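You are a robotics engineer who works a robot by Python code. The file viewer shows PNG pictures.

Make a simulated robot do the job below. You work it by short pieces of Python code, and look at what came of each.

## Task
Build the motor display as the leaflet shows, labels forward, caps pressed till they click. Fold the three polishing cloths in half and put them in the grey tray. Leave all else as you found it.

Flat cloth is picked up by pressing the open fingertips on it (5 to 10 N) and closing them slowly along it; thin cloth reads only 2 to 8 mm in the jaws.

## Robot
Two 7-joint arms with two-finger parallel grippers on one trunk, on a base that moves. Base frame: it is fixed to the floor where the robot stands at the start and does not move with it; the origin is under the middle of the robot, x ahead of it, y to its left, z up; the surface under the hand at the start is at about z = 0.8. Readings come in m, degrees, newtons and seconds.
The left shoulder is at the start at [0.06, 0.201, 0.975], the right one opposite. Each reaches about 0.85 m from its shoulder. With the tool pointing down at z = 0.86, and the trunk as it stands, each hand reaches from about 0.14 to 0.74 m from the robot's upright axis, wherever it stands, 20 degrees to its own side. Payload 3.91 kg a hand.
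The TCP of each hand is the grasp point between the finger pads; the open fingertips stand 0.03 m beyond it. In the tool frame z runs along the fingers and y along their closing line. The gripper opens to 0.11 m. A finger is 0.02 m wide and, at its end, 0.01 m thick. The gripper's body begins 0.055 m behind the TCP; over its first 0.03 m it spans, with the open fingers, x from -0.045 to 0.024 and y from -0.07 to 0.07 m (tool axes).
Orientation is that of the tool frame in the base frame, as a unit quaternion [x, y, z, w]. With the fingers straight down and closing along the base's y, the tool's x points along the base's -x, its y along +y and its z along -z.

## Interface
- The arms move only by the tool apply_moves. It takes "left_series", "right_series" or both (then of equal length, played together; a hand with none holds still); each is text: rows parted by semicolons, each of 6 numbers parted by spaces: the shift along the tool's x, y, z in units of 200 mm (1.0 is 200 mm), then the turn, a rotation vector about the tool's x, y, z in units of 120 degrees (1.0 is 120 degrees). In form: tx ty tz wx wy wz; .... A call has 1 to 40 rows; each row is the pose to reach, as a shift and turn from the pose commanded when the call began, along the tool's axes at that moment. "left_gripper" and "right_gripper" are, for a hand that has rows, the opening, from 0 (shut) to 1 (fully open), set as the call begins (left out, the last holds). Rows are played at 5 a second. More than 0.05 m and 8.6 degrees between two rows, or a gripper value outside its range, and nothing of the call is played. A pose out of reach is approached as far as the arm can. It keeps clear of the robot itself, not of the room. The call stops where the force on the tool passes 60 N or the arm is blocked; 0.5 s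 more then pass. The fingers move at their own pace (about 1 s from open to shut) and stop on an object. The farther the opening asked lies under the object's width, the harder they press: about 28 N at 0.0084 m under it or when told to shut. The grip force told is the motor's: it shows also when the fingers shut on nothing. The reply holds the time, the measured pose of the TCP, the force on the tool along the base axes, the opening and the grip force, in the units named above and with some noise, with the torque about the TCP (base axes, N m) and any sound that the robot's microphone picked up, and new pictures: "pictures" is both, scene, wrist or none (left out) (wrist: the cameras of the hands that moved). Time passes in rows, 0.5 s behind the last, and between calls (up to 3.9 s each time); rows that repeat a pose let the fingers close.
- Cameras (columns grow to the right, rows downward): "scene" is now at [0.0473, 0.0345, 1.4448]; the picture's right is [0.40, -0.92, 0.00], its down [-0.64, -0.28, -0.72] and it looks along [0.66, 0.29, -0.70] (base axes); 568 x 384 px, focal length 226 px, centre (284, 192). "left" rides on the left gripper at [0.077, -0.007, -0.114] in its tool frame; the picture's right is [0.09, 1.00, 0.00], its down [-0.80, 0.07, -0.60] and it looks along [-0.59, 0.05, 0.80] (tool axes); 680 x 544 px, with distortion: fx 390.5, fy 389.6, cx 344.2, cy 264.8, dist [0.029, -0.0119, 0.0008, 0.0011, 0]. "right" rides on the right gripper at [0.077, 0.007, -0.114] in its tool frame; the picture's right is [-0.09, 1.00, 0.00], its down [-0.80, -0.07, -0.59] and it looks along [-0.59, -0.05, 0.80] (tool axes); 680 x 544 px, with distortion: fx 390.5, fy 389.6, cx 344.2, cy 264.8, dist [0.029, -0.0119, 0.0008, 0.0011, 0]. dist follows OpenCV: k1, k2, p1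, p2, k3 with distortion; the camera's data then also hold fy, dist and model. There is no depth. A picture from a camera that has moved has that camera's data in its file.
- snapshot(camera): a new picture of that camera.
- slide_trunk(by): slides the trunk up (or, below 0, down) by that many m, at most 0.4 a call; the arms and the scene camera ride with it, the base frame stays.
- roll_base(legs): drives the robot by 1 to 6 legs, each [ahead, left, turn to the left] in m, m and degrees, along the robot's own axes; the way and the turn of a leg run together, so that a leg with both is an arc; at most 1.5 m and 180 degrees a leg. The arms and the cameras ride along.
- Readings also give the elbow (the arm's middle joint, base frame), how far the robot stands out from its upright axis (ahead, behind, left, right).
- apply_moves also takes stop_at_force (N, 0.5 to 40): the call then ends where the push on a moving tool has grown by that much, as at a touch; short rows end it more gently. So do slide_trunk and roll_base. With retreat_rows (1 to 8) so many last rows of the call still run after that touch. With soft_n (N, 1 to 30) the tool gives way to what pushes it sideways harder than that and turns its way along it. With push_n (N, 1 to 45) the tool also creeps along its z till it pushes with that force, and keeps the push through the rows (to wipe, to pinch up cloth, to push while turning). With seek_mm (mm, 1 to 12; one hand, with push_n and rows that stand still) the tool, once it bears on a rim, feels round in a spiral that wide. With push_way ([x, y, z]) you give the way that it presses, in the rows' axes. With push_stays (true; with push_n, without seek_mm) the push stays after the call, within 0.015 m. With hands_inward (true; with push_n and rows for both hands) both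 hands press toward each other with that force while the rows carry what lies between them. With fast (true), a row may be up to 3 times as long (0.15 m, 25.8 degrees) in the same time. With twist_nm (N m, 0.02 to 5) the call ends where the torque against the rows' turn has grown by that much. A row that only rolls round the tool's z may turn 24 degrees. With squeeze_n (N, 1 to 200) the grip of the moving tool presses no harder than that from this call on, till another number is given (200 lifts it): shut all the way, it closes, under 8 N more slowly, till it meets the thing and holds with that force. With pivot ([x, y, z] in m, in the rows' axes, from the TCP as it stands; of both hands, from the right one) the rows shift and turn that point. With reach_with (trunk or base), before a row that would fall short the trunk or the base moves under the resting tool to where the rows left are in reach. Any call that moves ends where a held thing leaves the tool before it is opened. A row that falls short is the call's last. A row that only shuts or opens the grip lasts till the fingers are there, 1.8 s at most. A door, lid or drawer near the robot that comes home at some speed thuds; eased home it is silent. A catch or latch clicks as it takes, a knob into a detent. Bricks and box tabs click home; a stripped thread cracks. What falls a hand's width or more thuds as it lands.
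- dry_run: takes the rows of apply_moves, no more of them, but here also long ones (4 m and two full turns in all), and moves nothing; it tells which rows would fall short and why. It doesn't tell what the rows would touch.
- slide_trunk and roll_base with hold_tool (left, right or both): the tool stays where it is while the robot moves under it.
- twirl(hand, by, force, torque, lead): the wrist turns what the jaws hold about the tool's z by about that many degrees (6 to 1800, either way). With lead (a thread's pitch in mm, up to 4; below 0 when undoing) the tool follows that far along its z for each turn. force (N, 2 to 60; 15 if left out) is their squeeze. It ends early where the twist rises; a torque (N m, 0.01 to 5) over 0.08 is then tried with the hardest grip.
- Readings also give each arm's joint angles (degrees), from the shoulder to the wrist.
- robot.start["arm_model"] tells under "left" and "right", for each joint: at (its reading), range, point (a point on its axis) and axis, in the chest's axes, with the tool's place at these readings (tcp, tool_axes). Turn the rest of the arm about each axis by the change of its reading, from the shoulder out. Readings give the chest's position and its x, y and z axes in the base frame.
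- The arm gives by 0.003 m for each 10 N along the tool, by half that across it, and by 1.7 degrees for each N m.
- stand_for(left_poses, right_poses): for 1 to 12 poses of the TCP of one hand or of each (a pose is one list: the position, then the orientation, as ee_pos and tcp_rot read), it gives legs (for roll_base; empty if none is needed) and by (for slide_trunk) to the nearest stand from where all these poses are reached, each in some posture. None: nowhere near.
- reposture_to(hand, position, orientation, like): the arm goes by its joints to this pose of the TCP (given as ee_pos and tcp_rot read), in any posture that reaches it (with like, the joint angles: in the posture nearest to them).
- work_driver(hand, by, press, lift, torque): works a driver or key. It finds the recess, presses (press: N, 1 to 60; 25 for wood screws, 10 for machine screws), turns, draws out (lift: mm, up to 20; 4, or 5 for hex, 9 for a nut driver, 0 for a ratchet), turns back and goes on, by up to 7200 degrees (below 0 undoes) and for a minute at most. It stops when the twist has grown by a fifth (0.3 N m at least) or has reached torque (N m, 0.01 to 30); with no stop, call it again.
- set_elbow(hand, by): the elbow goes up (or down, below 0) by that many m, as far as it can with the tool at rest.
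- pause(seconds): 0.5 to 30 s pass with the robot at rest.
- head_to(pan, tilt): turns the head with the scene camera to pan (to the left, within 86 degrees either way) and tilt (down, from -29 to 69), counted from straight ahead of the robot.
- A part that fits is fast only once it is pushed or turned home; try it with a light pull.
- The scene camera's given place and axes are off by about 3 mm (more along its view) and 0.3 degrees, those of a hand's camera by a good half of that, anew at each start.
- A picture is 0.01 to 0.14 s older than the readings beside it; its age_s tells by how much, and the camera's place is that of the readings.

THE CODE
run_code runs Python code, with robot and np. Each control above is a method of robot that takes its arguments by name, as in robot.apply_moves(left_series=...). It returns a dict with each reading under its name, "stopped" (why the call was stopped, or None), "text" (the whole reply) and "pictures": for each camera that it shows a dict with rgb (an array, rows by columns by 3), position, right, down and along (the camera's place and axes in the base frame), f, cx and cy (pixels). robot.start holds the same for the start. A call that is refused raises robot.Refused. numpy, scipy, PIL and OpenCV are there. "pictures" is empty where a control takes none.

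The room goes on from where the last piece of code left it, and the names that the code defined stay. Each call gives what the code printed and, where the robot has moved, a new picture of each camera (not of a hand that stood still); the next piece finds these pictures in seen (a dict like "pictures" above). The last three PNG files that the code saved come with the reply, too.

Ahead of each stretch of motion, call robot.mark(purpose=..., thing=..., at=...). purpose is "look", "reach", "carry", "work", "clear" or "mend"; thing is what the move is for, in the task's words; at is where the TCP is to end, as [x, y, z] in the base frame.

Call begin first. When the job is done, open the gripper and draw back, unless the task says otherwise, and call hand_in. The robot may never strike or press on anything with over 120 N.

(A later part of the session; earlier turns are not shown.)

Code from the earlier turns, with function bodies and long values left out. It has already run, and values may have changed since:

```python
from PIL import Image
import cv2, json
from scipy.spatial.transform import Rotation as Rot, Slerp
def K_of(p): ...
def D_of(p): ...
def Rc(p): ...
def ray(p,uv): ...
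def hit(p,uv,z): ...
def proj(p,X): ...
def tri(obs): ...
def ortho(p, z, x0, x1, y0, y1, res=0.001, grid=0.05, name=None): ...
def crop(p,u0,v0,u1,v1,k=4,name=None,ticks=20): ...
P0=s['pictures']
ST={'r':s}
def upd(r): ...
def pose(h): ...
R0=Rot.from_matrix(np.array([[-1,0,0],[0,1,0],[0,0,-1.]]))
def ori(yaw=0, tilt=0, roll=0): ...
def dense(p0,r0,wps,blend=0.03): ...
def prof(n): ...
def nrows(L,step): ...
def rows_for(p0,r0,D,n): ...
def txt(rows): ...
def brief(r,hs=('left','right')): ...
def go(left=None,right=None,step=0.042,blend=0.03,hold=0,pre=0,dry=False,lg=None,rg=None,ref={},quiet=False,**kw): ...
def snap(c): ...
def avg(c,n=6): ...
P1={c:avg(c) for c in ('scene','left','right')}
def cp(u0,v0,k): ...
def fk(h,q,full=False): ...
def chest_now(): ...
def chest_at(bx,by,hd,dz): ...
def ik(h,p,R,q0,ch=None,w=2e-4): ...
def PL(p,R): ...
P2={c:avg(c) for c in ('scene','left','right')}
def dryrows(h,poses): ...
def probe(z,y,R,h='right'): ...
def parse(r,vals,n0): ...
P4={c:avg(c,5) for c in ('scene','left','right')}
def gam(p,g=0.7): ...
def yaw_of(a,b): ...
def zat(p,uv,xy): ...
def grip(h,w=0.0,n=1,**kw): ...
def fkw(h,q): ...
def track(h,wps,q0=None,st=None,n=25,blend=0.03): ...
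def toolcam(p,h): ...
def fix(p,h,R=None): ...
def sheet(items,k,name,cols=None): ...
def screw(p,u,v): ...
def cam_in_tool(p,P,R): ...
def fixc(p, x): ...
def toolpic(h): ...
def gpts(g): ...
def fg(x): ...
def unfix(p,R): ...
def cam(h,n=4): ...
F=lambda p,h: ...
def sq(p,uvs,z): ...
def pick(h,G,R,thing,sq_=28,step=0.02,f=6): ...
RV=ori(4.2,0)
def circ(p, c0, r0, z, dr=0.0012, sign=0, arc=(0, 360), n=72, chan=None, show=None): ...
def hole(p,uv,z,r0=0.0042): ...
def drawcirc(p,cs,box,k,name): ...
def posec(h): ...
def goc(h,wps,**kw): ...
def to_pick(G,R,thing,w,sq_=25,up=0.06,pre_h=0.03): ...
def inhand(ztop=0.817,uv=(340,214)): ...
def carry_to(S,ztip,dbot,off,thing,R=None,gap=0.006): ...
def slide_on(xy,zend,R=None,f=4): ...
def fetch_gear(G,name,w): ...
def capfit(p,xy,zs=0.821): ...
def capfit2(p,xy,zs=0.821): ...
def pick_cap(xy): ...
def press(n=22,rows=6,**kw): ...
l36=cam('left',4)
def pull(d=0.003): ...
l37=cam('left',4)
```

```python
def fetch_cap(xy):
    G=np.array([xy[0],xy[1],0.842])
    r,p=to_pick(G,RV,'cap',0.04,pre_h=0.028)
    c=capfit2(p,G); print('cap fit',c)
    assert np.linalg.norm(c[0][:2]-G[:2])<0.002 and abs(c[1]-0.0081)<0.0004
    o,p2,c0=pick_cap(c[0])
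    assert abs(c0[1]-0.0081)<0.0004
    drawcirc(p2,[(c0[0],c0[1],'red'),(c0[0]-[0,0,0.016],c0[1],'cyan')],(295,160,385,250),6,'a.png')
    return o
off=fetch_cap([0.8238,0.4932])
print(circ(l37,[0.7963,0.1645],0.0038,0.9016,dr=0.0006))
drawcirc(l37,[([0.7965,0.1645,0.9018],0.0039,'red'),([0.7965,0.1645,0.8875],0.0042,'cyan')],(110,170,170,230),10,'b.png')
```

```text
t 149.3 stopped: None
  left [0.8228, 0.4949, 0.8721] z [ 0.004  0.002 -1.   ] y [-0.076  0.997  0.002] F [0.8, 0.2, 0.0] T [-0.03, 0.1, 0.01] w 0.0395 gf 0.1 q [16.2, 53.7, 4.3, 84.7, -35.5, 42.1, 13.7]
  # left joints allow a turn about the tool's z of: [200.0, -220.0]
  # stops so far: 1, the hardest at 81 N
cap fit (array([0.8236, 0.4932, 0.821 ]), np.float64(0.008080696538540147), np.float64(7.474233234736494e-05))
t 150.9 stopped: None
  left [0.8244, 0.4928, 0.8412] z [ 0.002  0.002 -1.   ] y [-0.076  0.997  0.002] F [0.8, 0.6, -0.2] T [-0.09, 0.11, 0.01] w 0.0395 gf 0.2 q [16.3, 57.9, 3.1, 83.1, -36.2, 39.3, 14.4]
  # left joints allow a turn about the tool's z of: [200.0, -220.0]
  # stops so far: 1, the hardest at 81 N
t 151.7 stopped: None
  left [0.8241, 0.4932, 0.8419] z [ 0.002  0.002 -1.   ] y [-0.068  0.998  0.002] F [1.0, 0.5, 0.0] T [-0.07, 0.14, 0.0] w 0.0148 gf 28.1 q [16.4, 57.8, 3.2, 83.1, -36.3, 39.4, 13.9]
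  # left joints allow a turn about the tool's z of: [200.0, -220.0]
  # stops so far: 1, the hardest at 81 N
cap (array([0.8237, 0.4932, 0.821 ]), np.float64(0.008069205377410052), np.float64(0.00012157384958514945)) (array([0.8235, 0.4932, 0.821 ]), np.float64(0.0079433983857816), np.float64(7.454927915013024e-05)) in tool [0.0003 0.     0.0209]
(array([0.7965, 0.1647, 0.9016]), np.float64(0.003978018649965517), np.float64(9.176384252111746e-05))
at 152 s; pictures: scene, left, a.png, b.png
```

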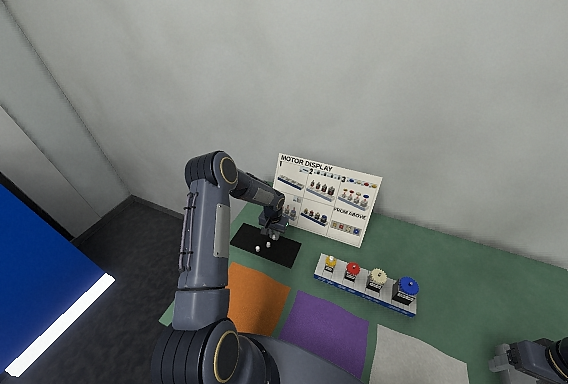

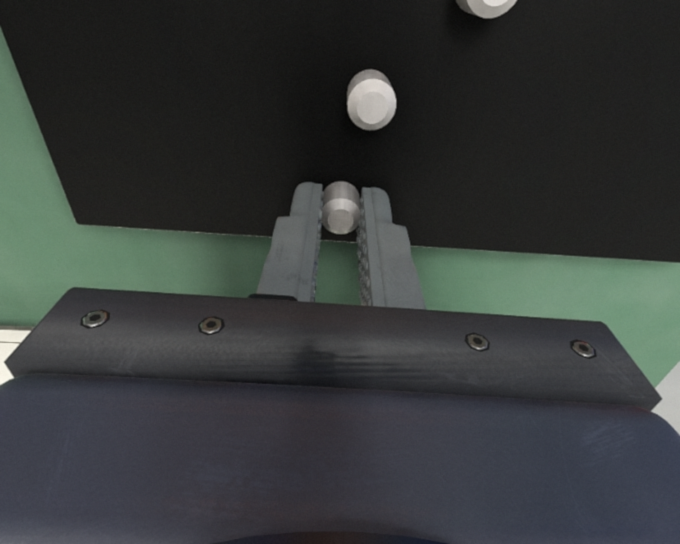

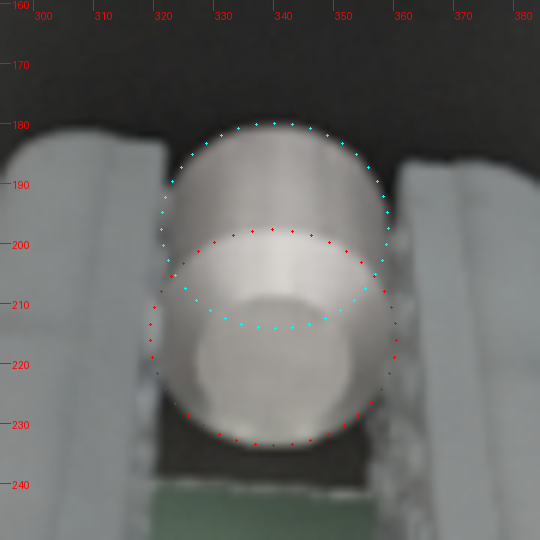

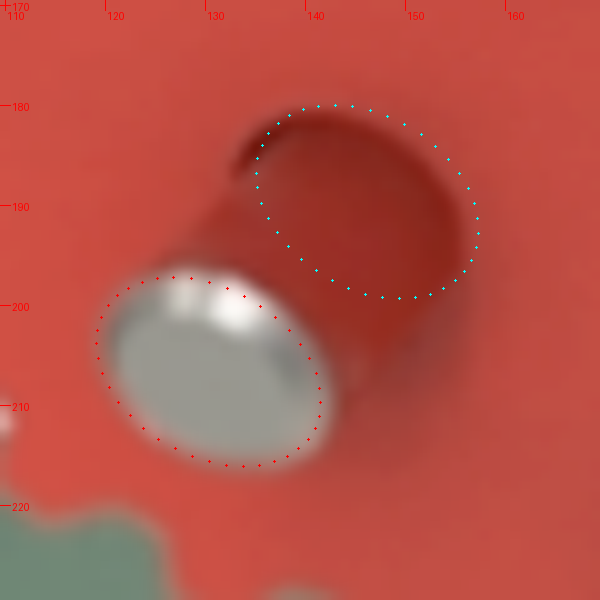

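```python
def put_cap(S,ztip,off,wgt):
    dbot=off[2]+0.016
    r,xy=carry_to(S,ztip,dbot,off,'cap',gap=0.005)
    assert not r['stopped']
    robot.mark(purpose='work',thing='cap',at=[float(xy[0]),float(xy[1]),ztip-0.0145+dbot])
    r=slide_on(xy,ztip+dbot-0.006,f=4)
    P,R=posec('left'); b=P+R.apply([off[0],off[1],dbot]); print('cap bottom',b,'shaft',S,ztip)
    if np.linalg.norm(b[:2]-np.array(S[:2]))>0.0009: print('off centre'); return None
    r=press(22)
    if 'snap' not in r['text'] and 'click' not in r['text']: print('no click'); return None
    pa=cam('left',3)
    r=pull(0.0083+wgt*0.00035)
    pb=cam('left',4)
    Image.fromarray(np.hstack([np.array(crop(gam(p),270,100,410,270,4,ticks=10)) for p in (pa,pb)])).save('a.png')
    return pb
l38=put_cap([0.7965,0.1646],0.903,off,3)
```

```text
t 154.7 stopped: None
  left [0.7994, 0.1629, 0.9438] z [-0.002  0.006 -1.   ] y [-0.074  0.997  0.006] F [0.8, 0.2, 0.0] T [-0.02, 0.11, 0.0] w 0.0148 gf 27.6 q [-22.8, 59.7, 7.8, 83.6, -32.3, 51.5, 51.7]
  # left joints allow a turn about the tool's z of: [240.0, -180.0]
  # stops so far: 1, the hardest at 81 N
hover error [ 0.0024 -0.0017  0.9229]
t 155.8 stopped: stopped in row 2 (left hand): the force on the tool changed by as much as was asked; the commanded pose now lies on the row's line, as far along as the tool got
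  left [0.7972, 0.164, 0.9384] z [ 0.  0. -1.] y [-0.076  0.997  0.   ] F [0.7, 0.6, 0.3] T [-0.05, 0.07, 0.0] w 0.0148 gf 28.9 q [-22.6, 59.8, 7.5, 84.6, -32.5, 50.0, 51.9]
  # left joints allow a turn about the tool's z of: [240.0, -180.0]
  # stops so far: 1, the hardest at 81 N
  # stopped in row 2 (left hand): the force on the tool changed by as much as was asked; the commanded pose now lies on the row's line, as far along as the tool got
[0.7969 0.1639 0.9384]
cap bottom [0.7966 0.1638 0.9015] shaft [0.7965, 0.1646] 0.903
t 157.2 stopped: None
  left [0.7972, 0.1646, 0.9268] z [ 0.004 -0.002 -1.   ] y [-0.076  0.997 -0.002] F [-1.1, 3.1, 21.9] T [-0.01, 0.18, -0.02] w 0.0144 gf 27.8 q [-22.4, 61.3, 7.0, 84.4, -32.8, 48.6, 51.9]
  # left joints allow a turn about the tool's z of: [240.0, -180.0]
  # heard: snap
  # stops so far: 1, the hardest at 81 N
[0.797  0.1645 0.9268]
t 158.3 stopped: None
  left [0.7972, 0.1649, 0.9269] z [ 0.    -0.002 -1.   ] y [-0.076  0.997 -0.002] F [0.7, 0.4, -1.2] T [-0.11, 0.12, 0.0] w 0.0144 gf 27.8 q [-22.4, 61.0, 6.9, 84.7, -32.7, 48.6, 51.9]
  # left joints allow a turn about the tool's z of: [240.0, -180.0]
  # stops so far: 1, the hardest at 81 N
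[0.797  0.1647 0.9269]
at 158 s; pictures: scene, left, a.png
```

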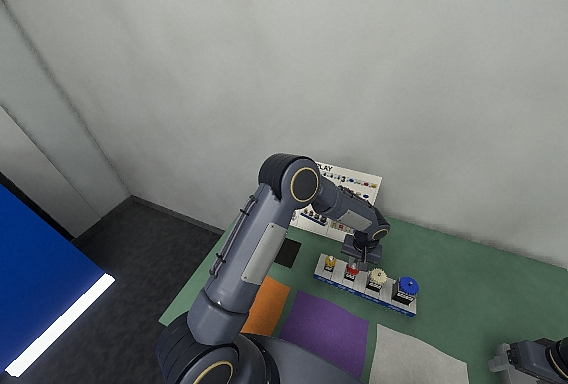

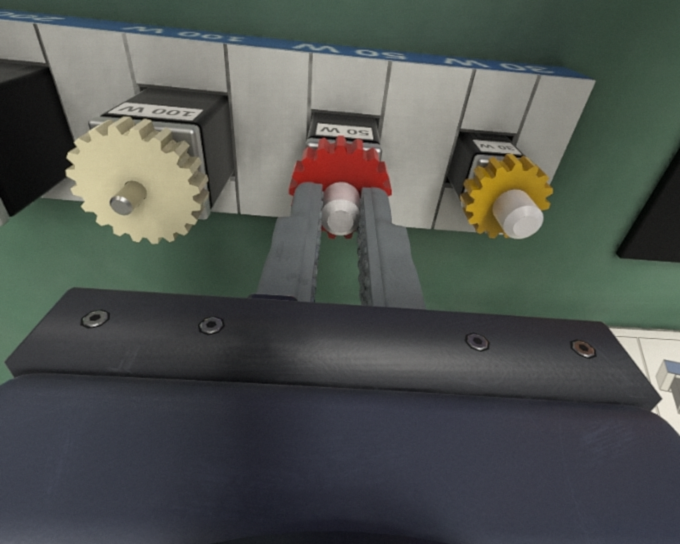

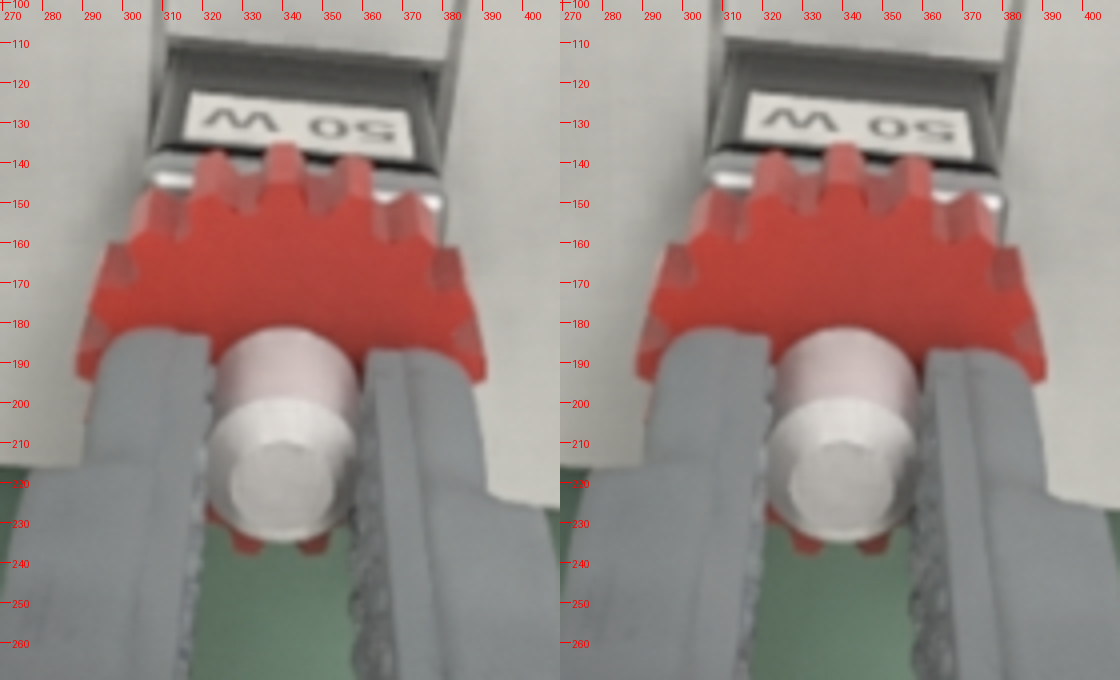

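```python
c3=circ(l38,[0.802,0.0837],0.0039,0.9115,dr=0.0006); print(c3)
drawcirc(l38,[(c3[0],c3[1],'red')],(95,175,155,235),8,'b.png')
off=fetch_cap([0.7805,0.4972])
S3=np.array([0.8021,0.0837])
assert np.linalg.norm(c3[0][:2]-S3)<0.0009
S3=(S3+c3[0][:2])/2
l39=put_cap(S3,0.913,off,6)
```

```text
(array([0.8025, 0.0837, 0.9115]), np.float64(0.0039704048193406945), np.float64(8.660981617939173e-05))
t 162.0 stopped: None
  left [0.7796, 0.4985, 0.8708] z [-0.002 -0.002 -1.   ] y [-0.076  0.997 -0.002] F [0.6, 0.7, -0.1] T [-0.09, 0.08, 0.0] w 0.0395 gf 0.1 q [16.6, 49.2, 1.5, 94.5, -35.9, 36.2, 14.3]
  # left joints allow a turn about the tool's z of: [210.0, -230.0]
  # stops so far: 1, the hardest at 81 N
cap fit (array([0.7808, 0.497 , 0.821 ]), np.float64(0.008132821936227372), np.float64(6.754669605024861e-05))
t 163.5 stopped: None
  left [0.7809, 0.4968, 0.8422] z [-0.008  0.006 -1.   ] y [-0.074  0.997  0.006] F [0.7, 0.1, 0.3] T [-0.02, 0.1, 0.0] w 0.0395 gf 0.1 q [16.1, 53.5, -0.2, 92.9, -37.0, 33.6, 15.6]
  # left joints allow a turn about the tool's z of: [210.0, -230.0]
  # stops so far: 1, the hardest at 81 N
t 164.3 stopped: None
  left [0.7808, 0.4962, 0.8428] z [-0.008  0.006 -1.   ] y [-0.074  0.997  0.006] F [0.6, 0.3, 0.0] T [-0.05, 0.08, 0.0] w 0.0152 gf 28.3 q [16.0, 53.4, -0.2, 92.9, -36.9, 33.7, 15.7]
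  # left joints allow a turn about the tool's z of: [210.0, -230.0]
  # stops so far: 1, the hardest at 81 N
cap (array([0.7808, 0.4963, 0.821 ]), np.float64(0.008052176038836248), np.float64(9.872258691407364e-05)) (array([0.7806, 0.4963, 0.821 ]), np.float64(0.007946529614047647), np.float64(3.759290598997697e-05)) in tool [-0.0004  0.0001  0.0219]
t 167.6 stopped: None
  left [0.8026, 0.0841, 0.9556] z [ 0.006 -0.002 -1.   ] y [-0.076  0.997 -0.002] F [0.7, 0.5, 0.3] T [-0.06, 0.09, 0.0] w 0.0152 gf 27.8 q [-30.8, 65.9, 8.3, 72.6, -29.1, 57.1, 54.9]
  # left joints allow a turn about the tool's z of: [240.0, -160.0]
  # stops so far: 1, the hardest at 81 N
hover error [0.0006 0.0003 0.9337]
t 168.7 stopped: stopped in row 2 (left hand): the force on the tool changed by as much as was asked; the commanded pose now lies on the row's line, as far along as the tool got
  left [0.8018, 0.0832, 0.9489] z [-0.008  0.006 -1.   ] y [-0.074  0.997  0.006] F [1.0, 0.6, 0.1] T [-0.01, 0.1, 0.0] w 0.0152 gf 28.3 q [-30.7, 66.9, 8.2, 71.8, -28.8, 57.5, 54.6]
  # left joints allow a turn about the tool's z of: [240.0, -160.0]
  # stops so far: 1, the hardest at 81 N
  # stopped in row 2 (left hand): the force on the tool changed by as much as was asked; the commanded pose now lies on the row's line, as far along as the tool got
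[0.8015 0.0831 0.9489]
cap bottom [0.8017 0.0834 0.9109] shaft [0.8023 0.0837] 0.913
t 170.1 stopped: None
  left [0.8024, 0.0836, 0.9361] z [-0.006  0.006 -1.   ] y [-0.076  0.997  0.006] F [-1.2, 4.1, 17.6] T [0.06, 0.2, -0.01] w 0.0156 gf 27.6 q [-30.5, 68.5, 7.8, 71.4, -29.0, 56.2, 54.6]
  # left joints allow a turn about the tool's z of: [240.0, -160.0]
  # heard: snap
  # stops so far: 1, the hardest at 81 N
[0.8023 0.0835 0.9361]
t 170.8 stopped: None
  left [0.8021, 0.083, 0.9364] z [-0.008  0.006 -1.   ] y [-0.074  0.997  0.006] F [1.2, 0.4, -5.0] T [-0.05, 0.08, -0.01] w 0.0152 gf 27.8 q [-30.6, 68.2, 7.7, 71.9, -28.9, 56.1, 54.7]
  # left joints allow a turn about the tool's z of: [240.0, -160.0]
  # stops so far: 1, the hardest at 81 N
[0.8019 0.083  0.9364]
at 171 s; pictures: scene, left, b.png, a.png
```

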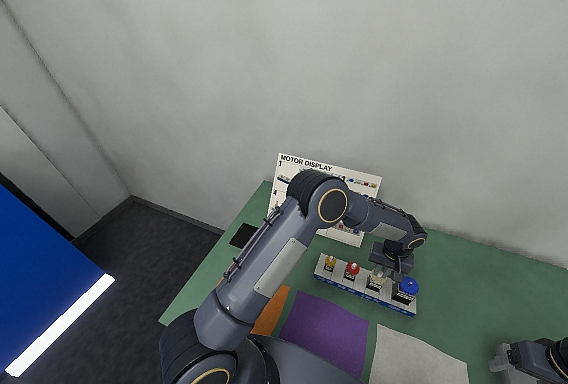

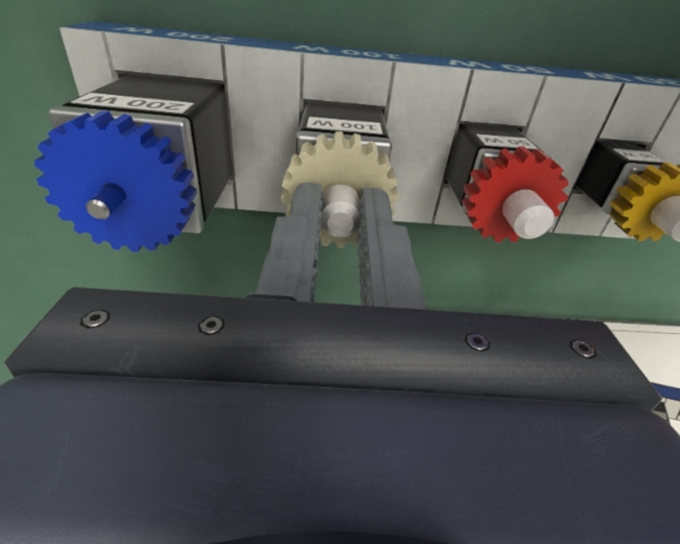

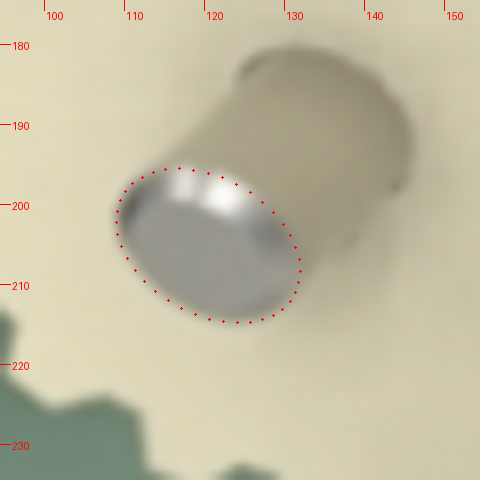

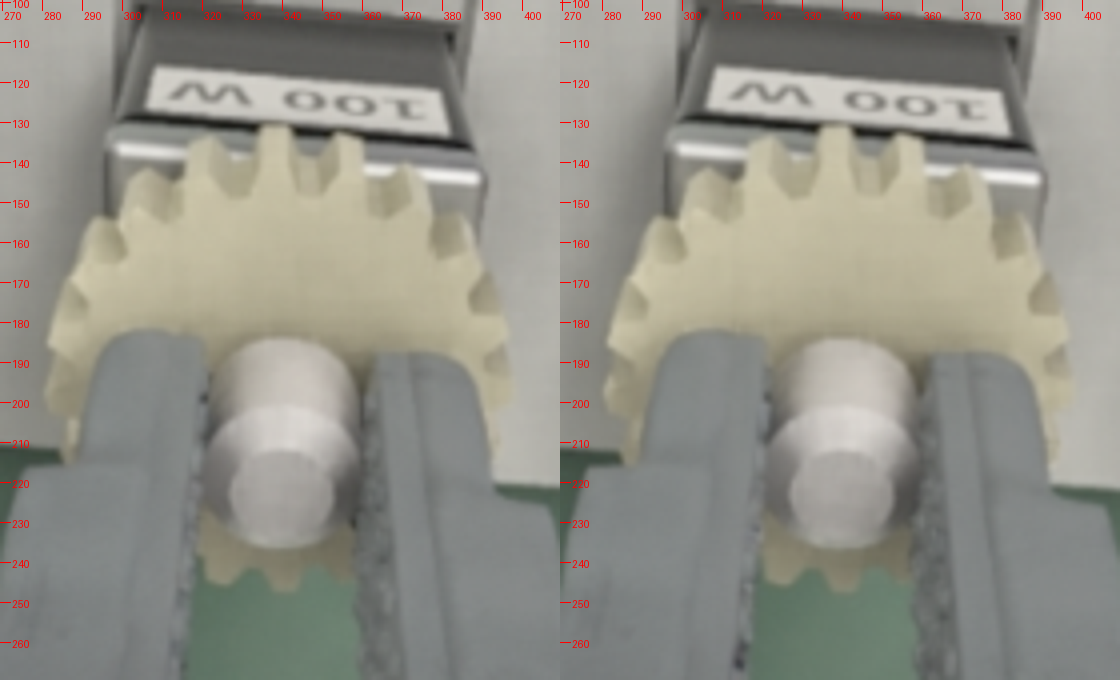

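```python
c4=circ(l39,[0.809,-0.006],0.0039,0.9218,dr=0.0006); print(c4)
drawcirc(l39,[(c4[0],c4[1],'red')],(70,180,130,240),8,'b.png')
S4=np.array([0.8089,-0.0059])
assert np.linalg.norm(c4[0][:2]-S4)<0.0012
S4=(S4+c4[0][:2])/2
off=fetch_cap([0.7441,0.5245])
l40=put_cap(S4,0.9232,off,6)
```

```text
(array([ 0.8093, -0.0057,  0.9218]), np.float64(0.003977400595051879), np.float64(0.00010202799637295092))
t 175.5 stopped: None
  left [0.7441, 0.5261, 0.8713] z [-0.002 -0.002 -1.   ] y [-0.074  0.997 -0.002] F [0.9, 0.4, 0.1] T [-0.06, 0.12, 0.0] w 0.0403 gf 0.0 q [19.8, 45.3, -0.9, 100.2, -35.3, 32.3, 10.0]
  # left joints allow a turn about the tool's z of: [200.0, -240.0]
  # stops so far: 1, the hardest at 81 N
cap fit (array([0.744 , 0.5243, 0.821 ]), np.float64(0.008120364867237837), np.float64(7.53145267813728e-05))
t 177.1 stopped: None
  left [0.7444, 0.5236, 0.842] z [-0.002 -0.002 -1.   ] y [-0.074  0.997 -0.002] F [0.6, 0.7, -0.1] T [-0.1, 0.08, -0.01] w 0.0403 gf 0.0 q [19.6, 49.7, -2.5, 99.0, -36.3, 28.8, 11.3]
  # left joints allow a turn about the tool's z of: [200.0, -240.0]
  # stops so far: 1, the hardest at 81 N
t 178.1 stopped: None
  left [0.7448, 0.524, 0.8424] z [-0.002 -0.002 -1.   ] y [-0.074  0.997 -0.002] F [0.9, 0.4, -0.2] T [-0.06, 0.12, -0.01] w 0.0152 gf 28.5 q [19.6, 49.7, -2.5, 98.9, -36.3, 29.0, 11.2]
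  # left joints allow a turn about the tool's z of: [200.0, -240.0]
  # stops so far: 1, the hardest at 81 N
cap (array([0.7447, 0.5239, 0.821 ]), np.float64(0.008069376487887189), np.float64(8.382729206130902e-05)) (array([0.7446, 0.5239, 0.821 ]), np.float64(0.00796899545114107), np.float64(4.9927323805896984e-05)) in tool [-0.0002  0.      0.0215]
t 182.0 stopped: None
  left [0.8091, -0.007, 0.9628] z [-0.002  0.002 -1.   ] y [-0.076  0.997  0.002] F [0.7, 0.6, 0.1] T [-0.08, 0.09, 0.0] w 0.0148 gf 28.2 q [-38.9, 77.1, 8.9, 51.6, -25.5, 67.7, 55.7]
  # left joints allow a turn about the tool's z of: [240.0, -130.0]
  # stops so far: 1, the hardest at 81 N
hover error [-0.0001 -0.0012  0.9415]
t 182.8 stopped: None
  left [0.8092, -0.0056, 0.955] z [-0.002  0.002 -1.   ] y [-0.076  0.997  0.002] F [0.8, 0.1, -0.3] T [-0.05, 0.09, 0.0] w 0.0148 gf 28.4 q [-38.6, 77.6, 8.7, 52.1, -25.6, 66.7, 55.8]
  # left joints allow a turn about the tool's z of: [240.0, -130.0]
  # stops so far: 1, the hardest at 81 N
[ 0.8089 -0.0057  0.9551]
cap bottom [ 0.8091 -0.0057  0.9176] shaft [ 0.8091 -0.0058] 0.9232
t 184.3 stopped: None
  left [0.8096, -0.0058, 0.9441] z [ 0.002  0.    -1.   ] y [-0.076  0.997 -0.   ] F [-1.2, 2.4, 17.7] T [0.03, 0.13, 0.02] w 0.0156 gf 28.4 q [-38.4, 78.8, 8.4, 51.7, -25.7, 65.6, 55.8]
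  # left joints allow a turn about the tool's z of: [240.0, -140.0]
  # heard: snap
  # stops so far: 1, the hardest at 81 N
[ 0.8094 -0.0059  0.9441]
t 185.0 stopped: None
  left [0.8096, -0.0058, 0.9441] z [ 0.  0. -1.] y [-0.074  0.997  0.   ] F [2.0, -0.7, -3.2] T [-0.11, 0.0, 0.02] w 0.0152 gf 28.2 q [-38.4, 78.4, 8.3, 52.3, -25.6, 65.4, 55.9]
  # left joints allow a turn about the tool's z of: [240.0, -140.0]
  # stops so far: 1, the hardest at 81 N
[ 0.8094 -0.0059  0.9441]
at 185 s; pictures: scene, left, b.png, a.png
```

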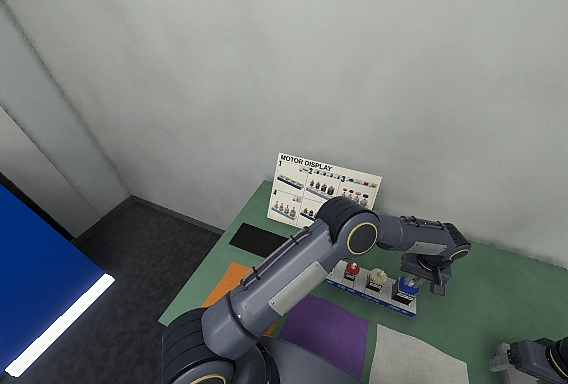

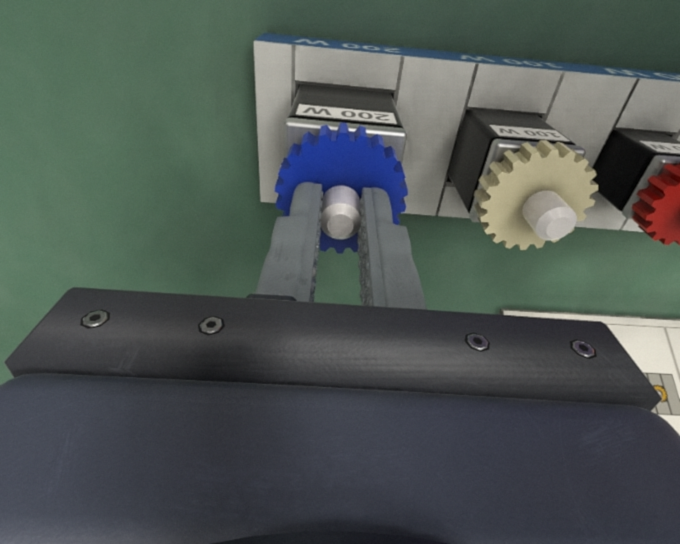

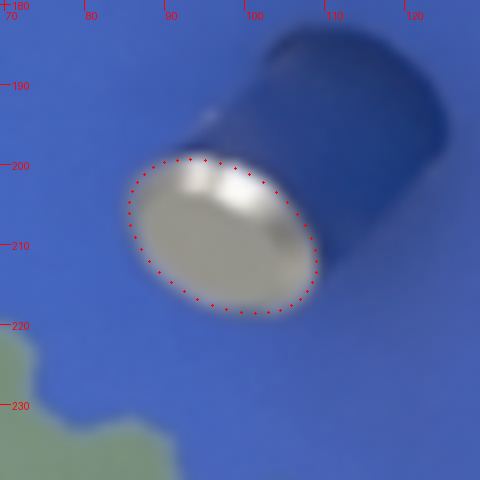

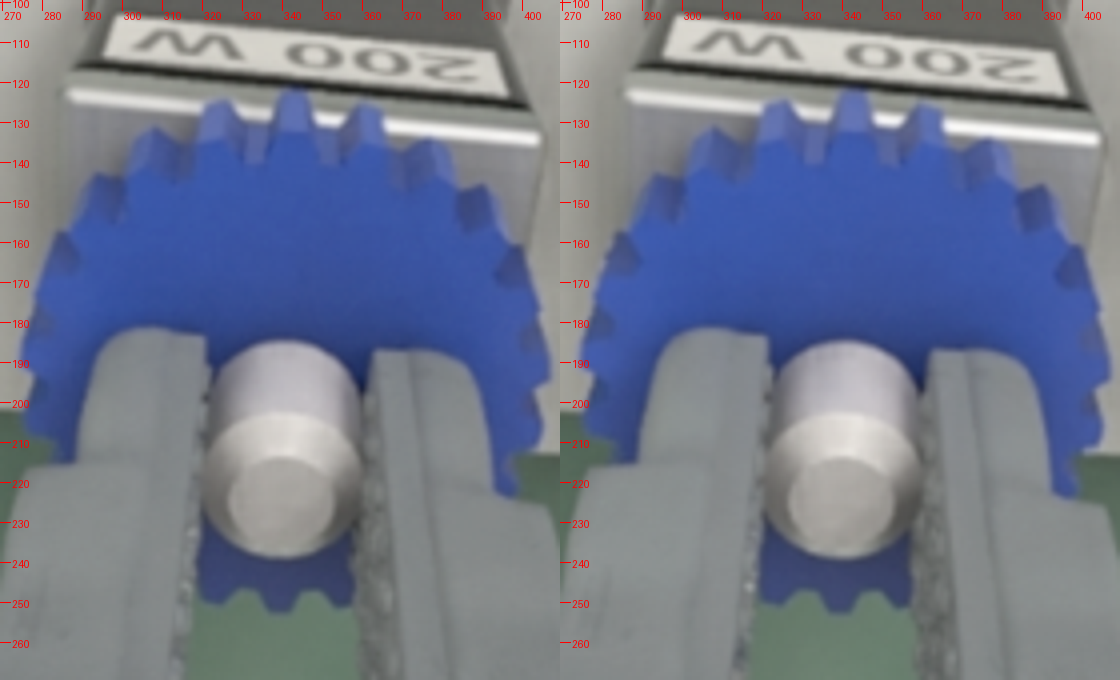

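```python
r41=cam('right',4)
r1=F(P1['right'],'right'); r2=F(P2['right'],'right')
crop(gam(r41),0,0,380,320,3,'a.png',20)
crop(gam(r1),0,0,380,180,3,'b.png',20)
crop(gam(P2['scene']),410,205,560,345,7,'c.png',10)
```

```text
at 185 s; pictures: a.png, b.png, c.png
```

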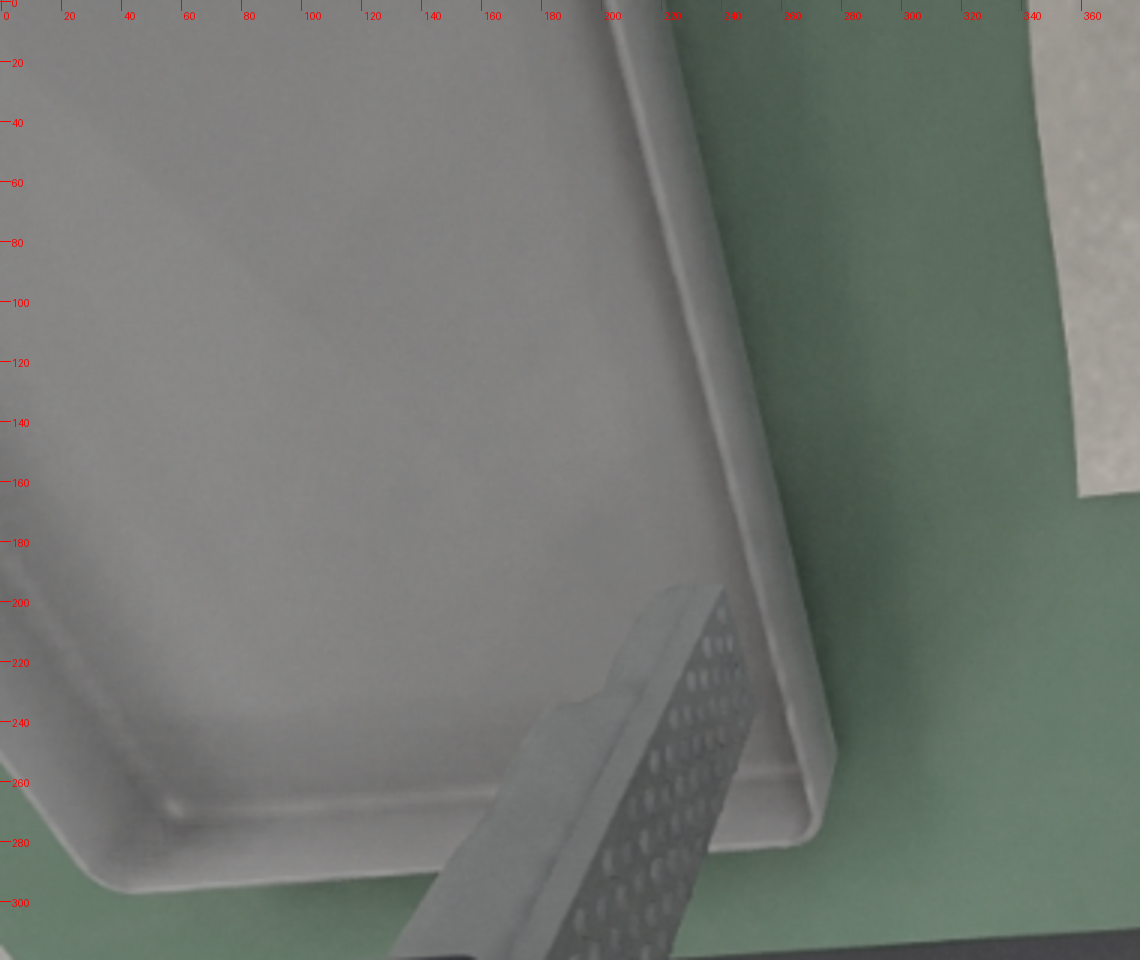

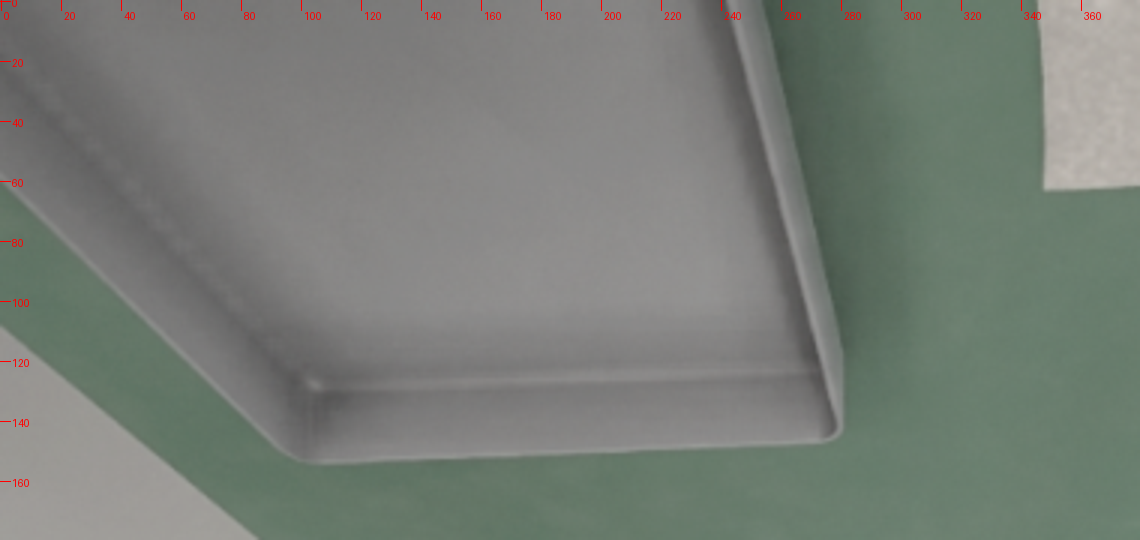

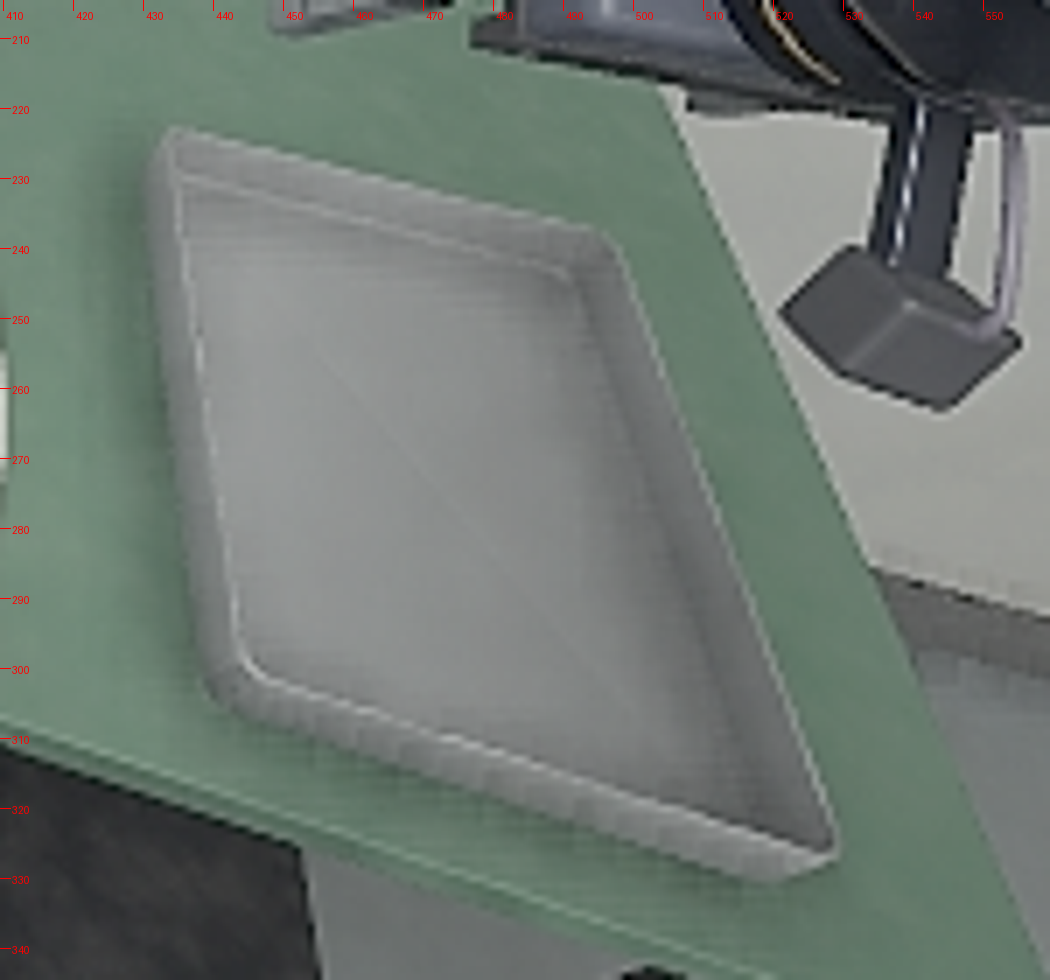

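```python
A=cp(0,0,3);C=cp(410,205,7);S2=P2['scene']
print('far-left rim',*tri([(r41,A(826,845)),(r1,A(846,441)),(S2,C(168,123))]))
print('far-right rim',*tri([(r41,A(102,895)),(r1,A(294,465)),(S2,C(610,233))]))
print('far-right floor',*tri([(r41,A(175,808)),(r1,A(314,386))]))
for z in (0.84,0.845): print(z,hit(S2,[C(168,123),C(610,233),C(845,858),C(243,670)],z),hit(r41,[A(605,0),A(790,720)],z))
print('outer foot',hit(r41,[A(668,0),A(836,745)],0.803))
def cloth_mask(rgb,name):
    hsv=cv2.cvtColor(rgb,cv2.COLOR_RGB2HSV).astype(int); H,S,V=hsv[...,0],hsv[...,1],hsv[...,2]
    if name=='orange': m=(H<22)&(S>110)&(V>60)
    elif name=='purple': m=(H>120)&(H<150)&(S>60)&(V>40)
    else: m=(S<40)&(V>120)
    return m.astype(np.uint8)
l0=F(P0['left'],'left');r0_=F(P0['right'],'right')
a=np.array(ortho(r0_,0.802,0.38,0.76,-0.26,0.62,0.0007,0.05)); b=np.array(ortho(l0,0.802,0.38,0.76,-0.26,0.62,0.0007,0.05))
Image.fromarray(np.vstack([a,b])).save('a.png')
ortho(P4['scene'],0.802,0.38,0.76,-0.26,0.62,0.0007,0.05,'b.png')
```

```text
far-left rim [ 0.7957 -0.2845  0.8428] [0.0012 0.0015 0.0022]
far-right rim [ 0.8135 -0.5012  0.8396] [0.0013 0.0004 0.0012]
far-right floor [ 0.8022 -0.4913  0.8108] [0.0007 0.0007]
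0.84 [[ 0.8013 -0.2876  0.84  ]
 [ 0.8142 -0.5024  0.84  ]
 [ 0.4988 -0.5243  0.84  ]
 [ 0.4829 -0.3075  0.84  ]] [[ 0.5955 -0.3     0.84  ]
 [ 0.7544 -0.2883  0.84  ]]
0.845 [[ 0.796  -0.2854  0.845 ]
 [ 0.8088 -0.4986  0.845 ]
 [ 0.4956 -0.5204  0.845 ]
 [ 0.4799 -0.3052  0.845 ]] [[ 0.5953 -0.2985  0.845 ]
 [ 0.7513 -0.287   0.845 ]]
outer foot [[ 0.5969 -0.2977  0.803 ]
 [ 0.7873 -0.2848  0.803 ]]
at 185 s; pictures: a.png, b.png
```

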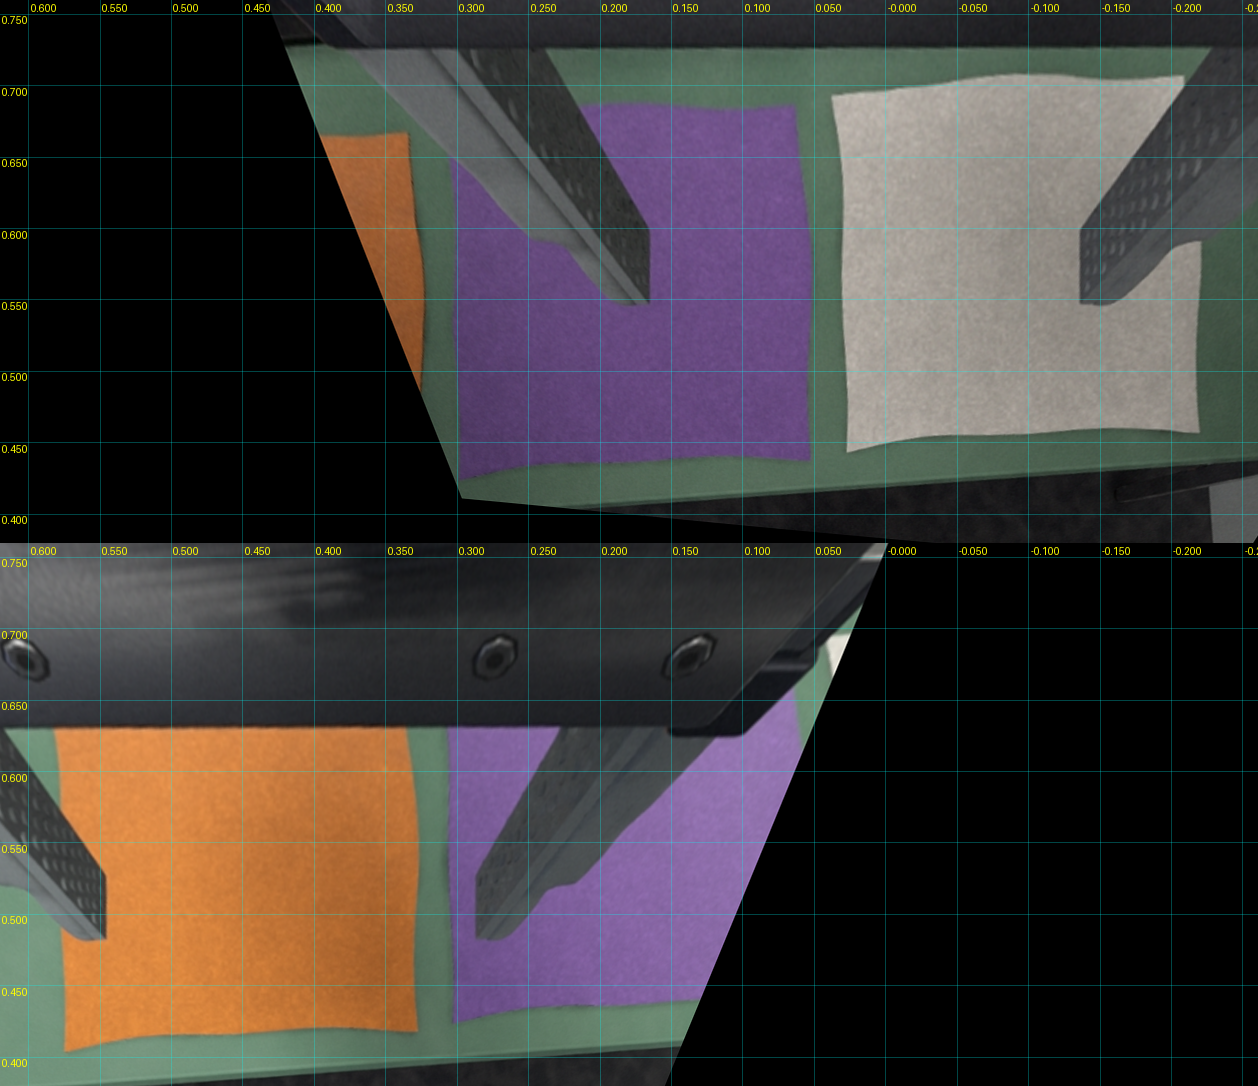

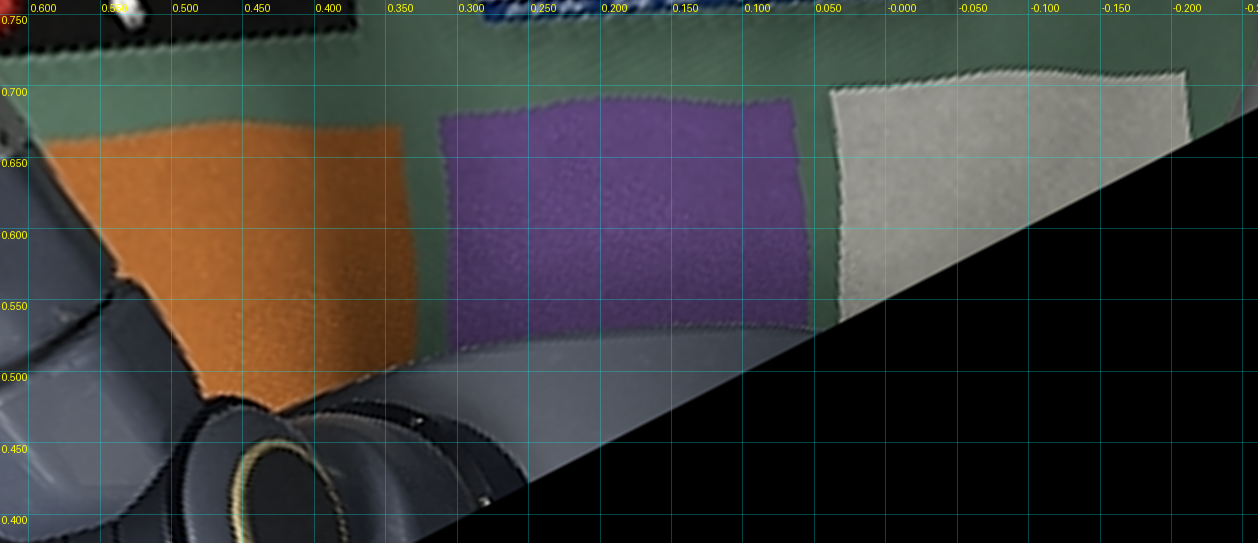

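```python
p0,r0=posec('left')
robot.mark(purpose='clear',thing='cap',at=[0.80,0.06,1.01])
r=goc('left',[(p0+[0,0,0.055],RV),([0.80,0.07,1.01],RV)],lg=0.05,pre=2,step=0.04,blend=0.02)
l42=cam('left',5)
robot.mark(purpose='reach',thing='purple polishing cloth',at=[0.62,0.07,1.01])
r=upd(robot.roll_base(legs=[[-0.18,0.02,0]])); brief(r); print(r['robot x, y, heading'])
r=upd(robot.head_to(pan=-12,tilt=54)); print(r['head pan, tilt'])
Image.fromarray(l42['rgb']).rotate(180).save('a.png')
```

```text
t 187.4 stopped: None
  left [0.8, 0.0696, 1.0122] z [-0.002  0.006 -1.   ] y [-0.074  0.997  0.006] F [0.6, 0.1, -0.1] T [-0.01, 0.08, 0.0] w 0.0502 gf 0.1 q [-34.5, 62.2, 7.7, 68.7, -25.0, 64.9, 53.4]
  # left joints allow a turn about the tool's z of: [240.0, -160.0]
  # stops so far: 1, the hardest at 81 N
t 189.3 stopped: None
  left [0.6202, 0.0778, 1.0121] z [-0.002  0.008 -1.   ] y [-0.074  0.997  0.008] F [0.7, 1.0, -0.3] T [-0.13, 0.1, 0.0] w 0.0502 gf 0.1 q [-34.5, 62.3, 7.7, 68.6, -25.0, 65.1, 53.4]
  right [0.48, -0.2122, 0.9955] z [-0.002  0.004 -1.   ] y [-0.07   0.998  0.004] F [0.0, -0.4, 0.0] T [0.04, 0.01, -0.01] w 0.0798 gf 0.0 q [8.1, 15.1, -29.8, 117.7, -13.9, 38.0, -26.5]
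  # stops so far: 1, the hardest at 81 N
[0.1326, 0.1752, 3.7]
[-12.0, 53.9]
at 191 s; pictures: scene, right, left, a.png
```

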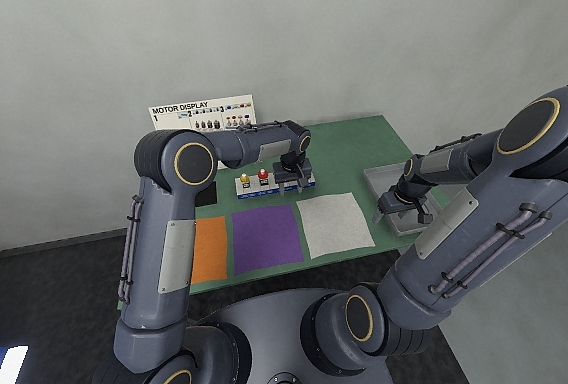

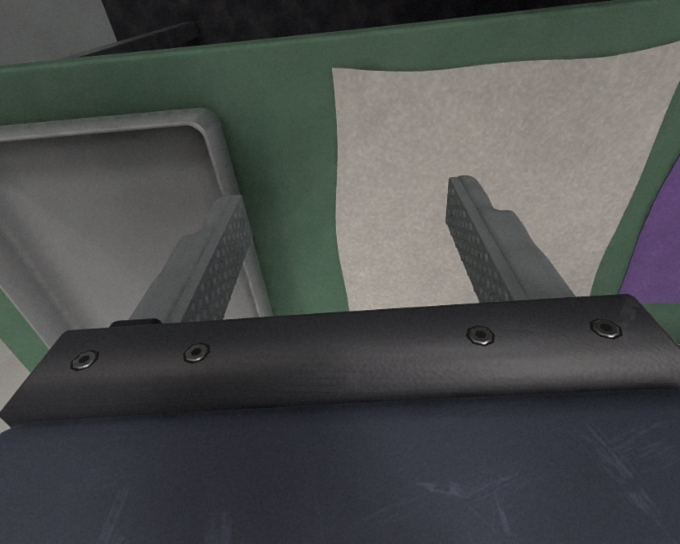

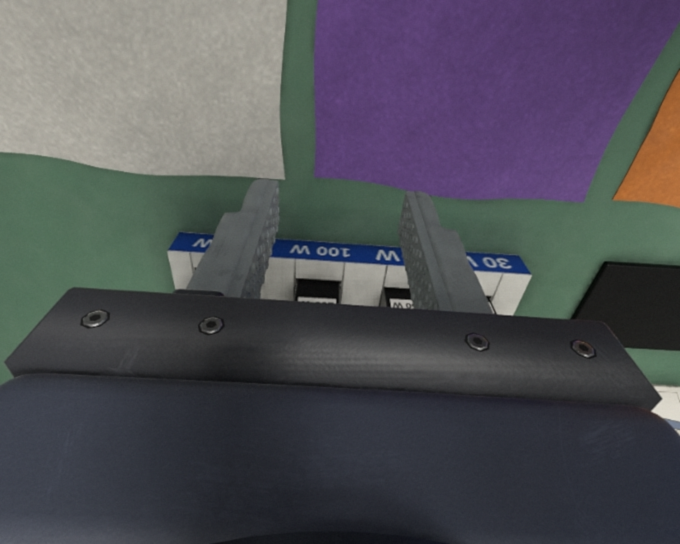

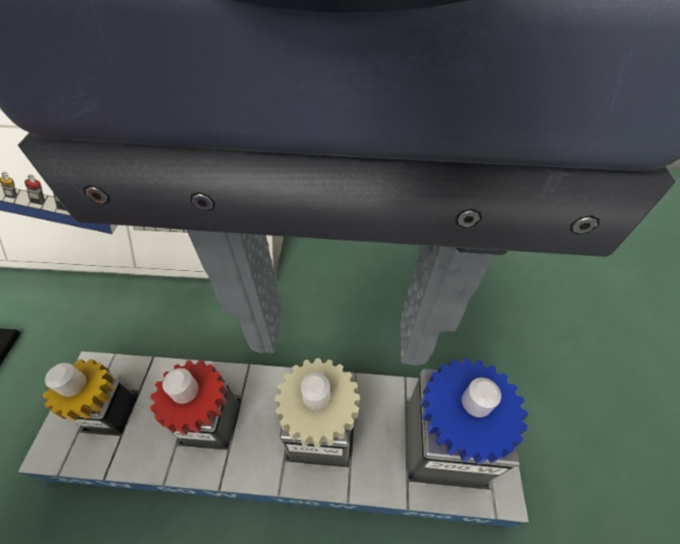

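```python
def base_now():
    x,y,hd=ST['r']['robot x, y, heading']; return np.array([x,y,0.]),hd
def emu(p,R,b):
    # a pose seen from stand b, put relative to the present stand
    o,hd=base_now(); Rz=Rot.from_euler('z',hd-b[2],degrees=True)
    return o+Rz.apply(np.array(p)-np.array([b[0],b[1],0])),Rz*R
Np=np.array([0.467,0.177]);Fp=np.array([0.657,0.184]); RC=ori(2.1,0)
TC=np.array([0.6485,-0.4045]); tu=np.array([np.cos(np.radians(4)),np.sin(np.radians(4))]); tv=np.array([-tu[1],tu[0]])
def lean(a,yaw=4): # wrist leans to the left (+y) by a
    return Rot.from_euler('z',yaw,degrees=True)*Rot.from_euler('x',-a,degrees=True)*R0
print(lean(30).apply([0,0,1]))
def tray_pose(u,v,z,a): return np.r_[TC+u*tu+v*tv,z],lean(a)
for b in ([0.22,-0.23,3.7],[0.20,-0.23,-8]):
    Ls=[(np.r_[Fp,0.93],RC),(np.r_[Fp,0.835],RC),(np.r_[Fp,1.0],RC)]+[emu(*tray_pose(0.09,v,z,a),b) for v,z,a in ((-0.06,1.0,0),(-0.06,0.95,0),(0.0,0.92,15),(0.07,0.85,30),(0.10,0.93,25))]
    Rs=[(np.r_[Np,0.93],RC),(np.r_[Np,0.835],RC),(np.r_[Np,1.0],RC)]+[emu(*tray_pose(-0.10,v,z,a),b) for v,z,a in ((-0.06,1.0,0),(-0.06,0.95,0),(0.0,0.92,15),(0.07,0.85,30),(0.10,0.93,25))]
    def rws(h,ps):
        p0,r0=pose(h); return txt([np.r_[r0.inv().apply(np.array(p)-p0)/0.2,np.degrees((r0.inv()*R).as_rotvec())/120] for p,R in ps])
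    print(b,robot.dry_run(left_series=rws('left',Ls),right_series=rws('right',Rs))['text'])
l43=cam('left');r43=cam('right');s43=avg('scene',4)
a=np.array(ortho(l43,0.802,0.40,0.74,-0.26,0.40,0.0005,0.02)); b=np.array(ortho(s43,0.802,0.40,0.74,-0.26,0.40,0.0005,0.02))
Image.fromarray(np.vstack([a,b])).save('a.png')
```

```text
[ 0.0349 -0.4988 -0.866 ]
[0.22, -0.23, 3.7] every row is in reach
[0.2, -0.23, -8] every row is in reach
at 191 s; pictures: scene, a.png
```

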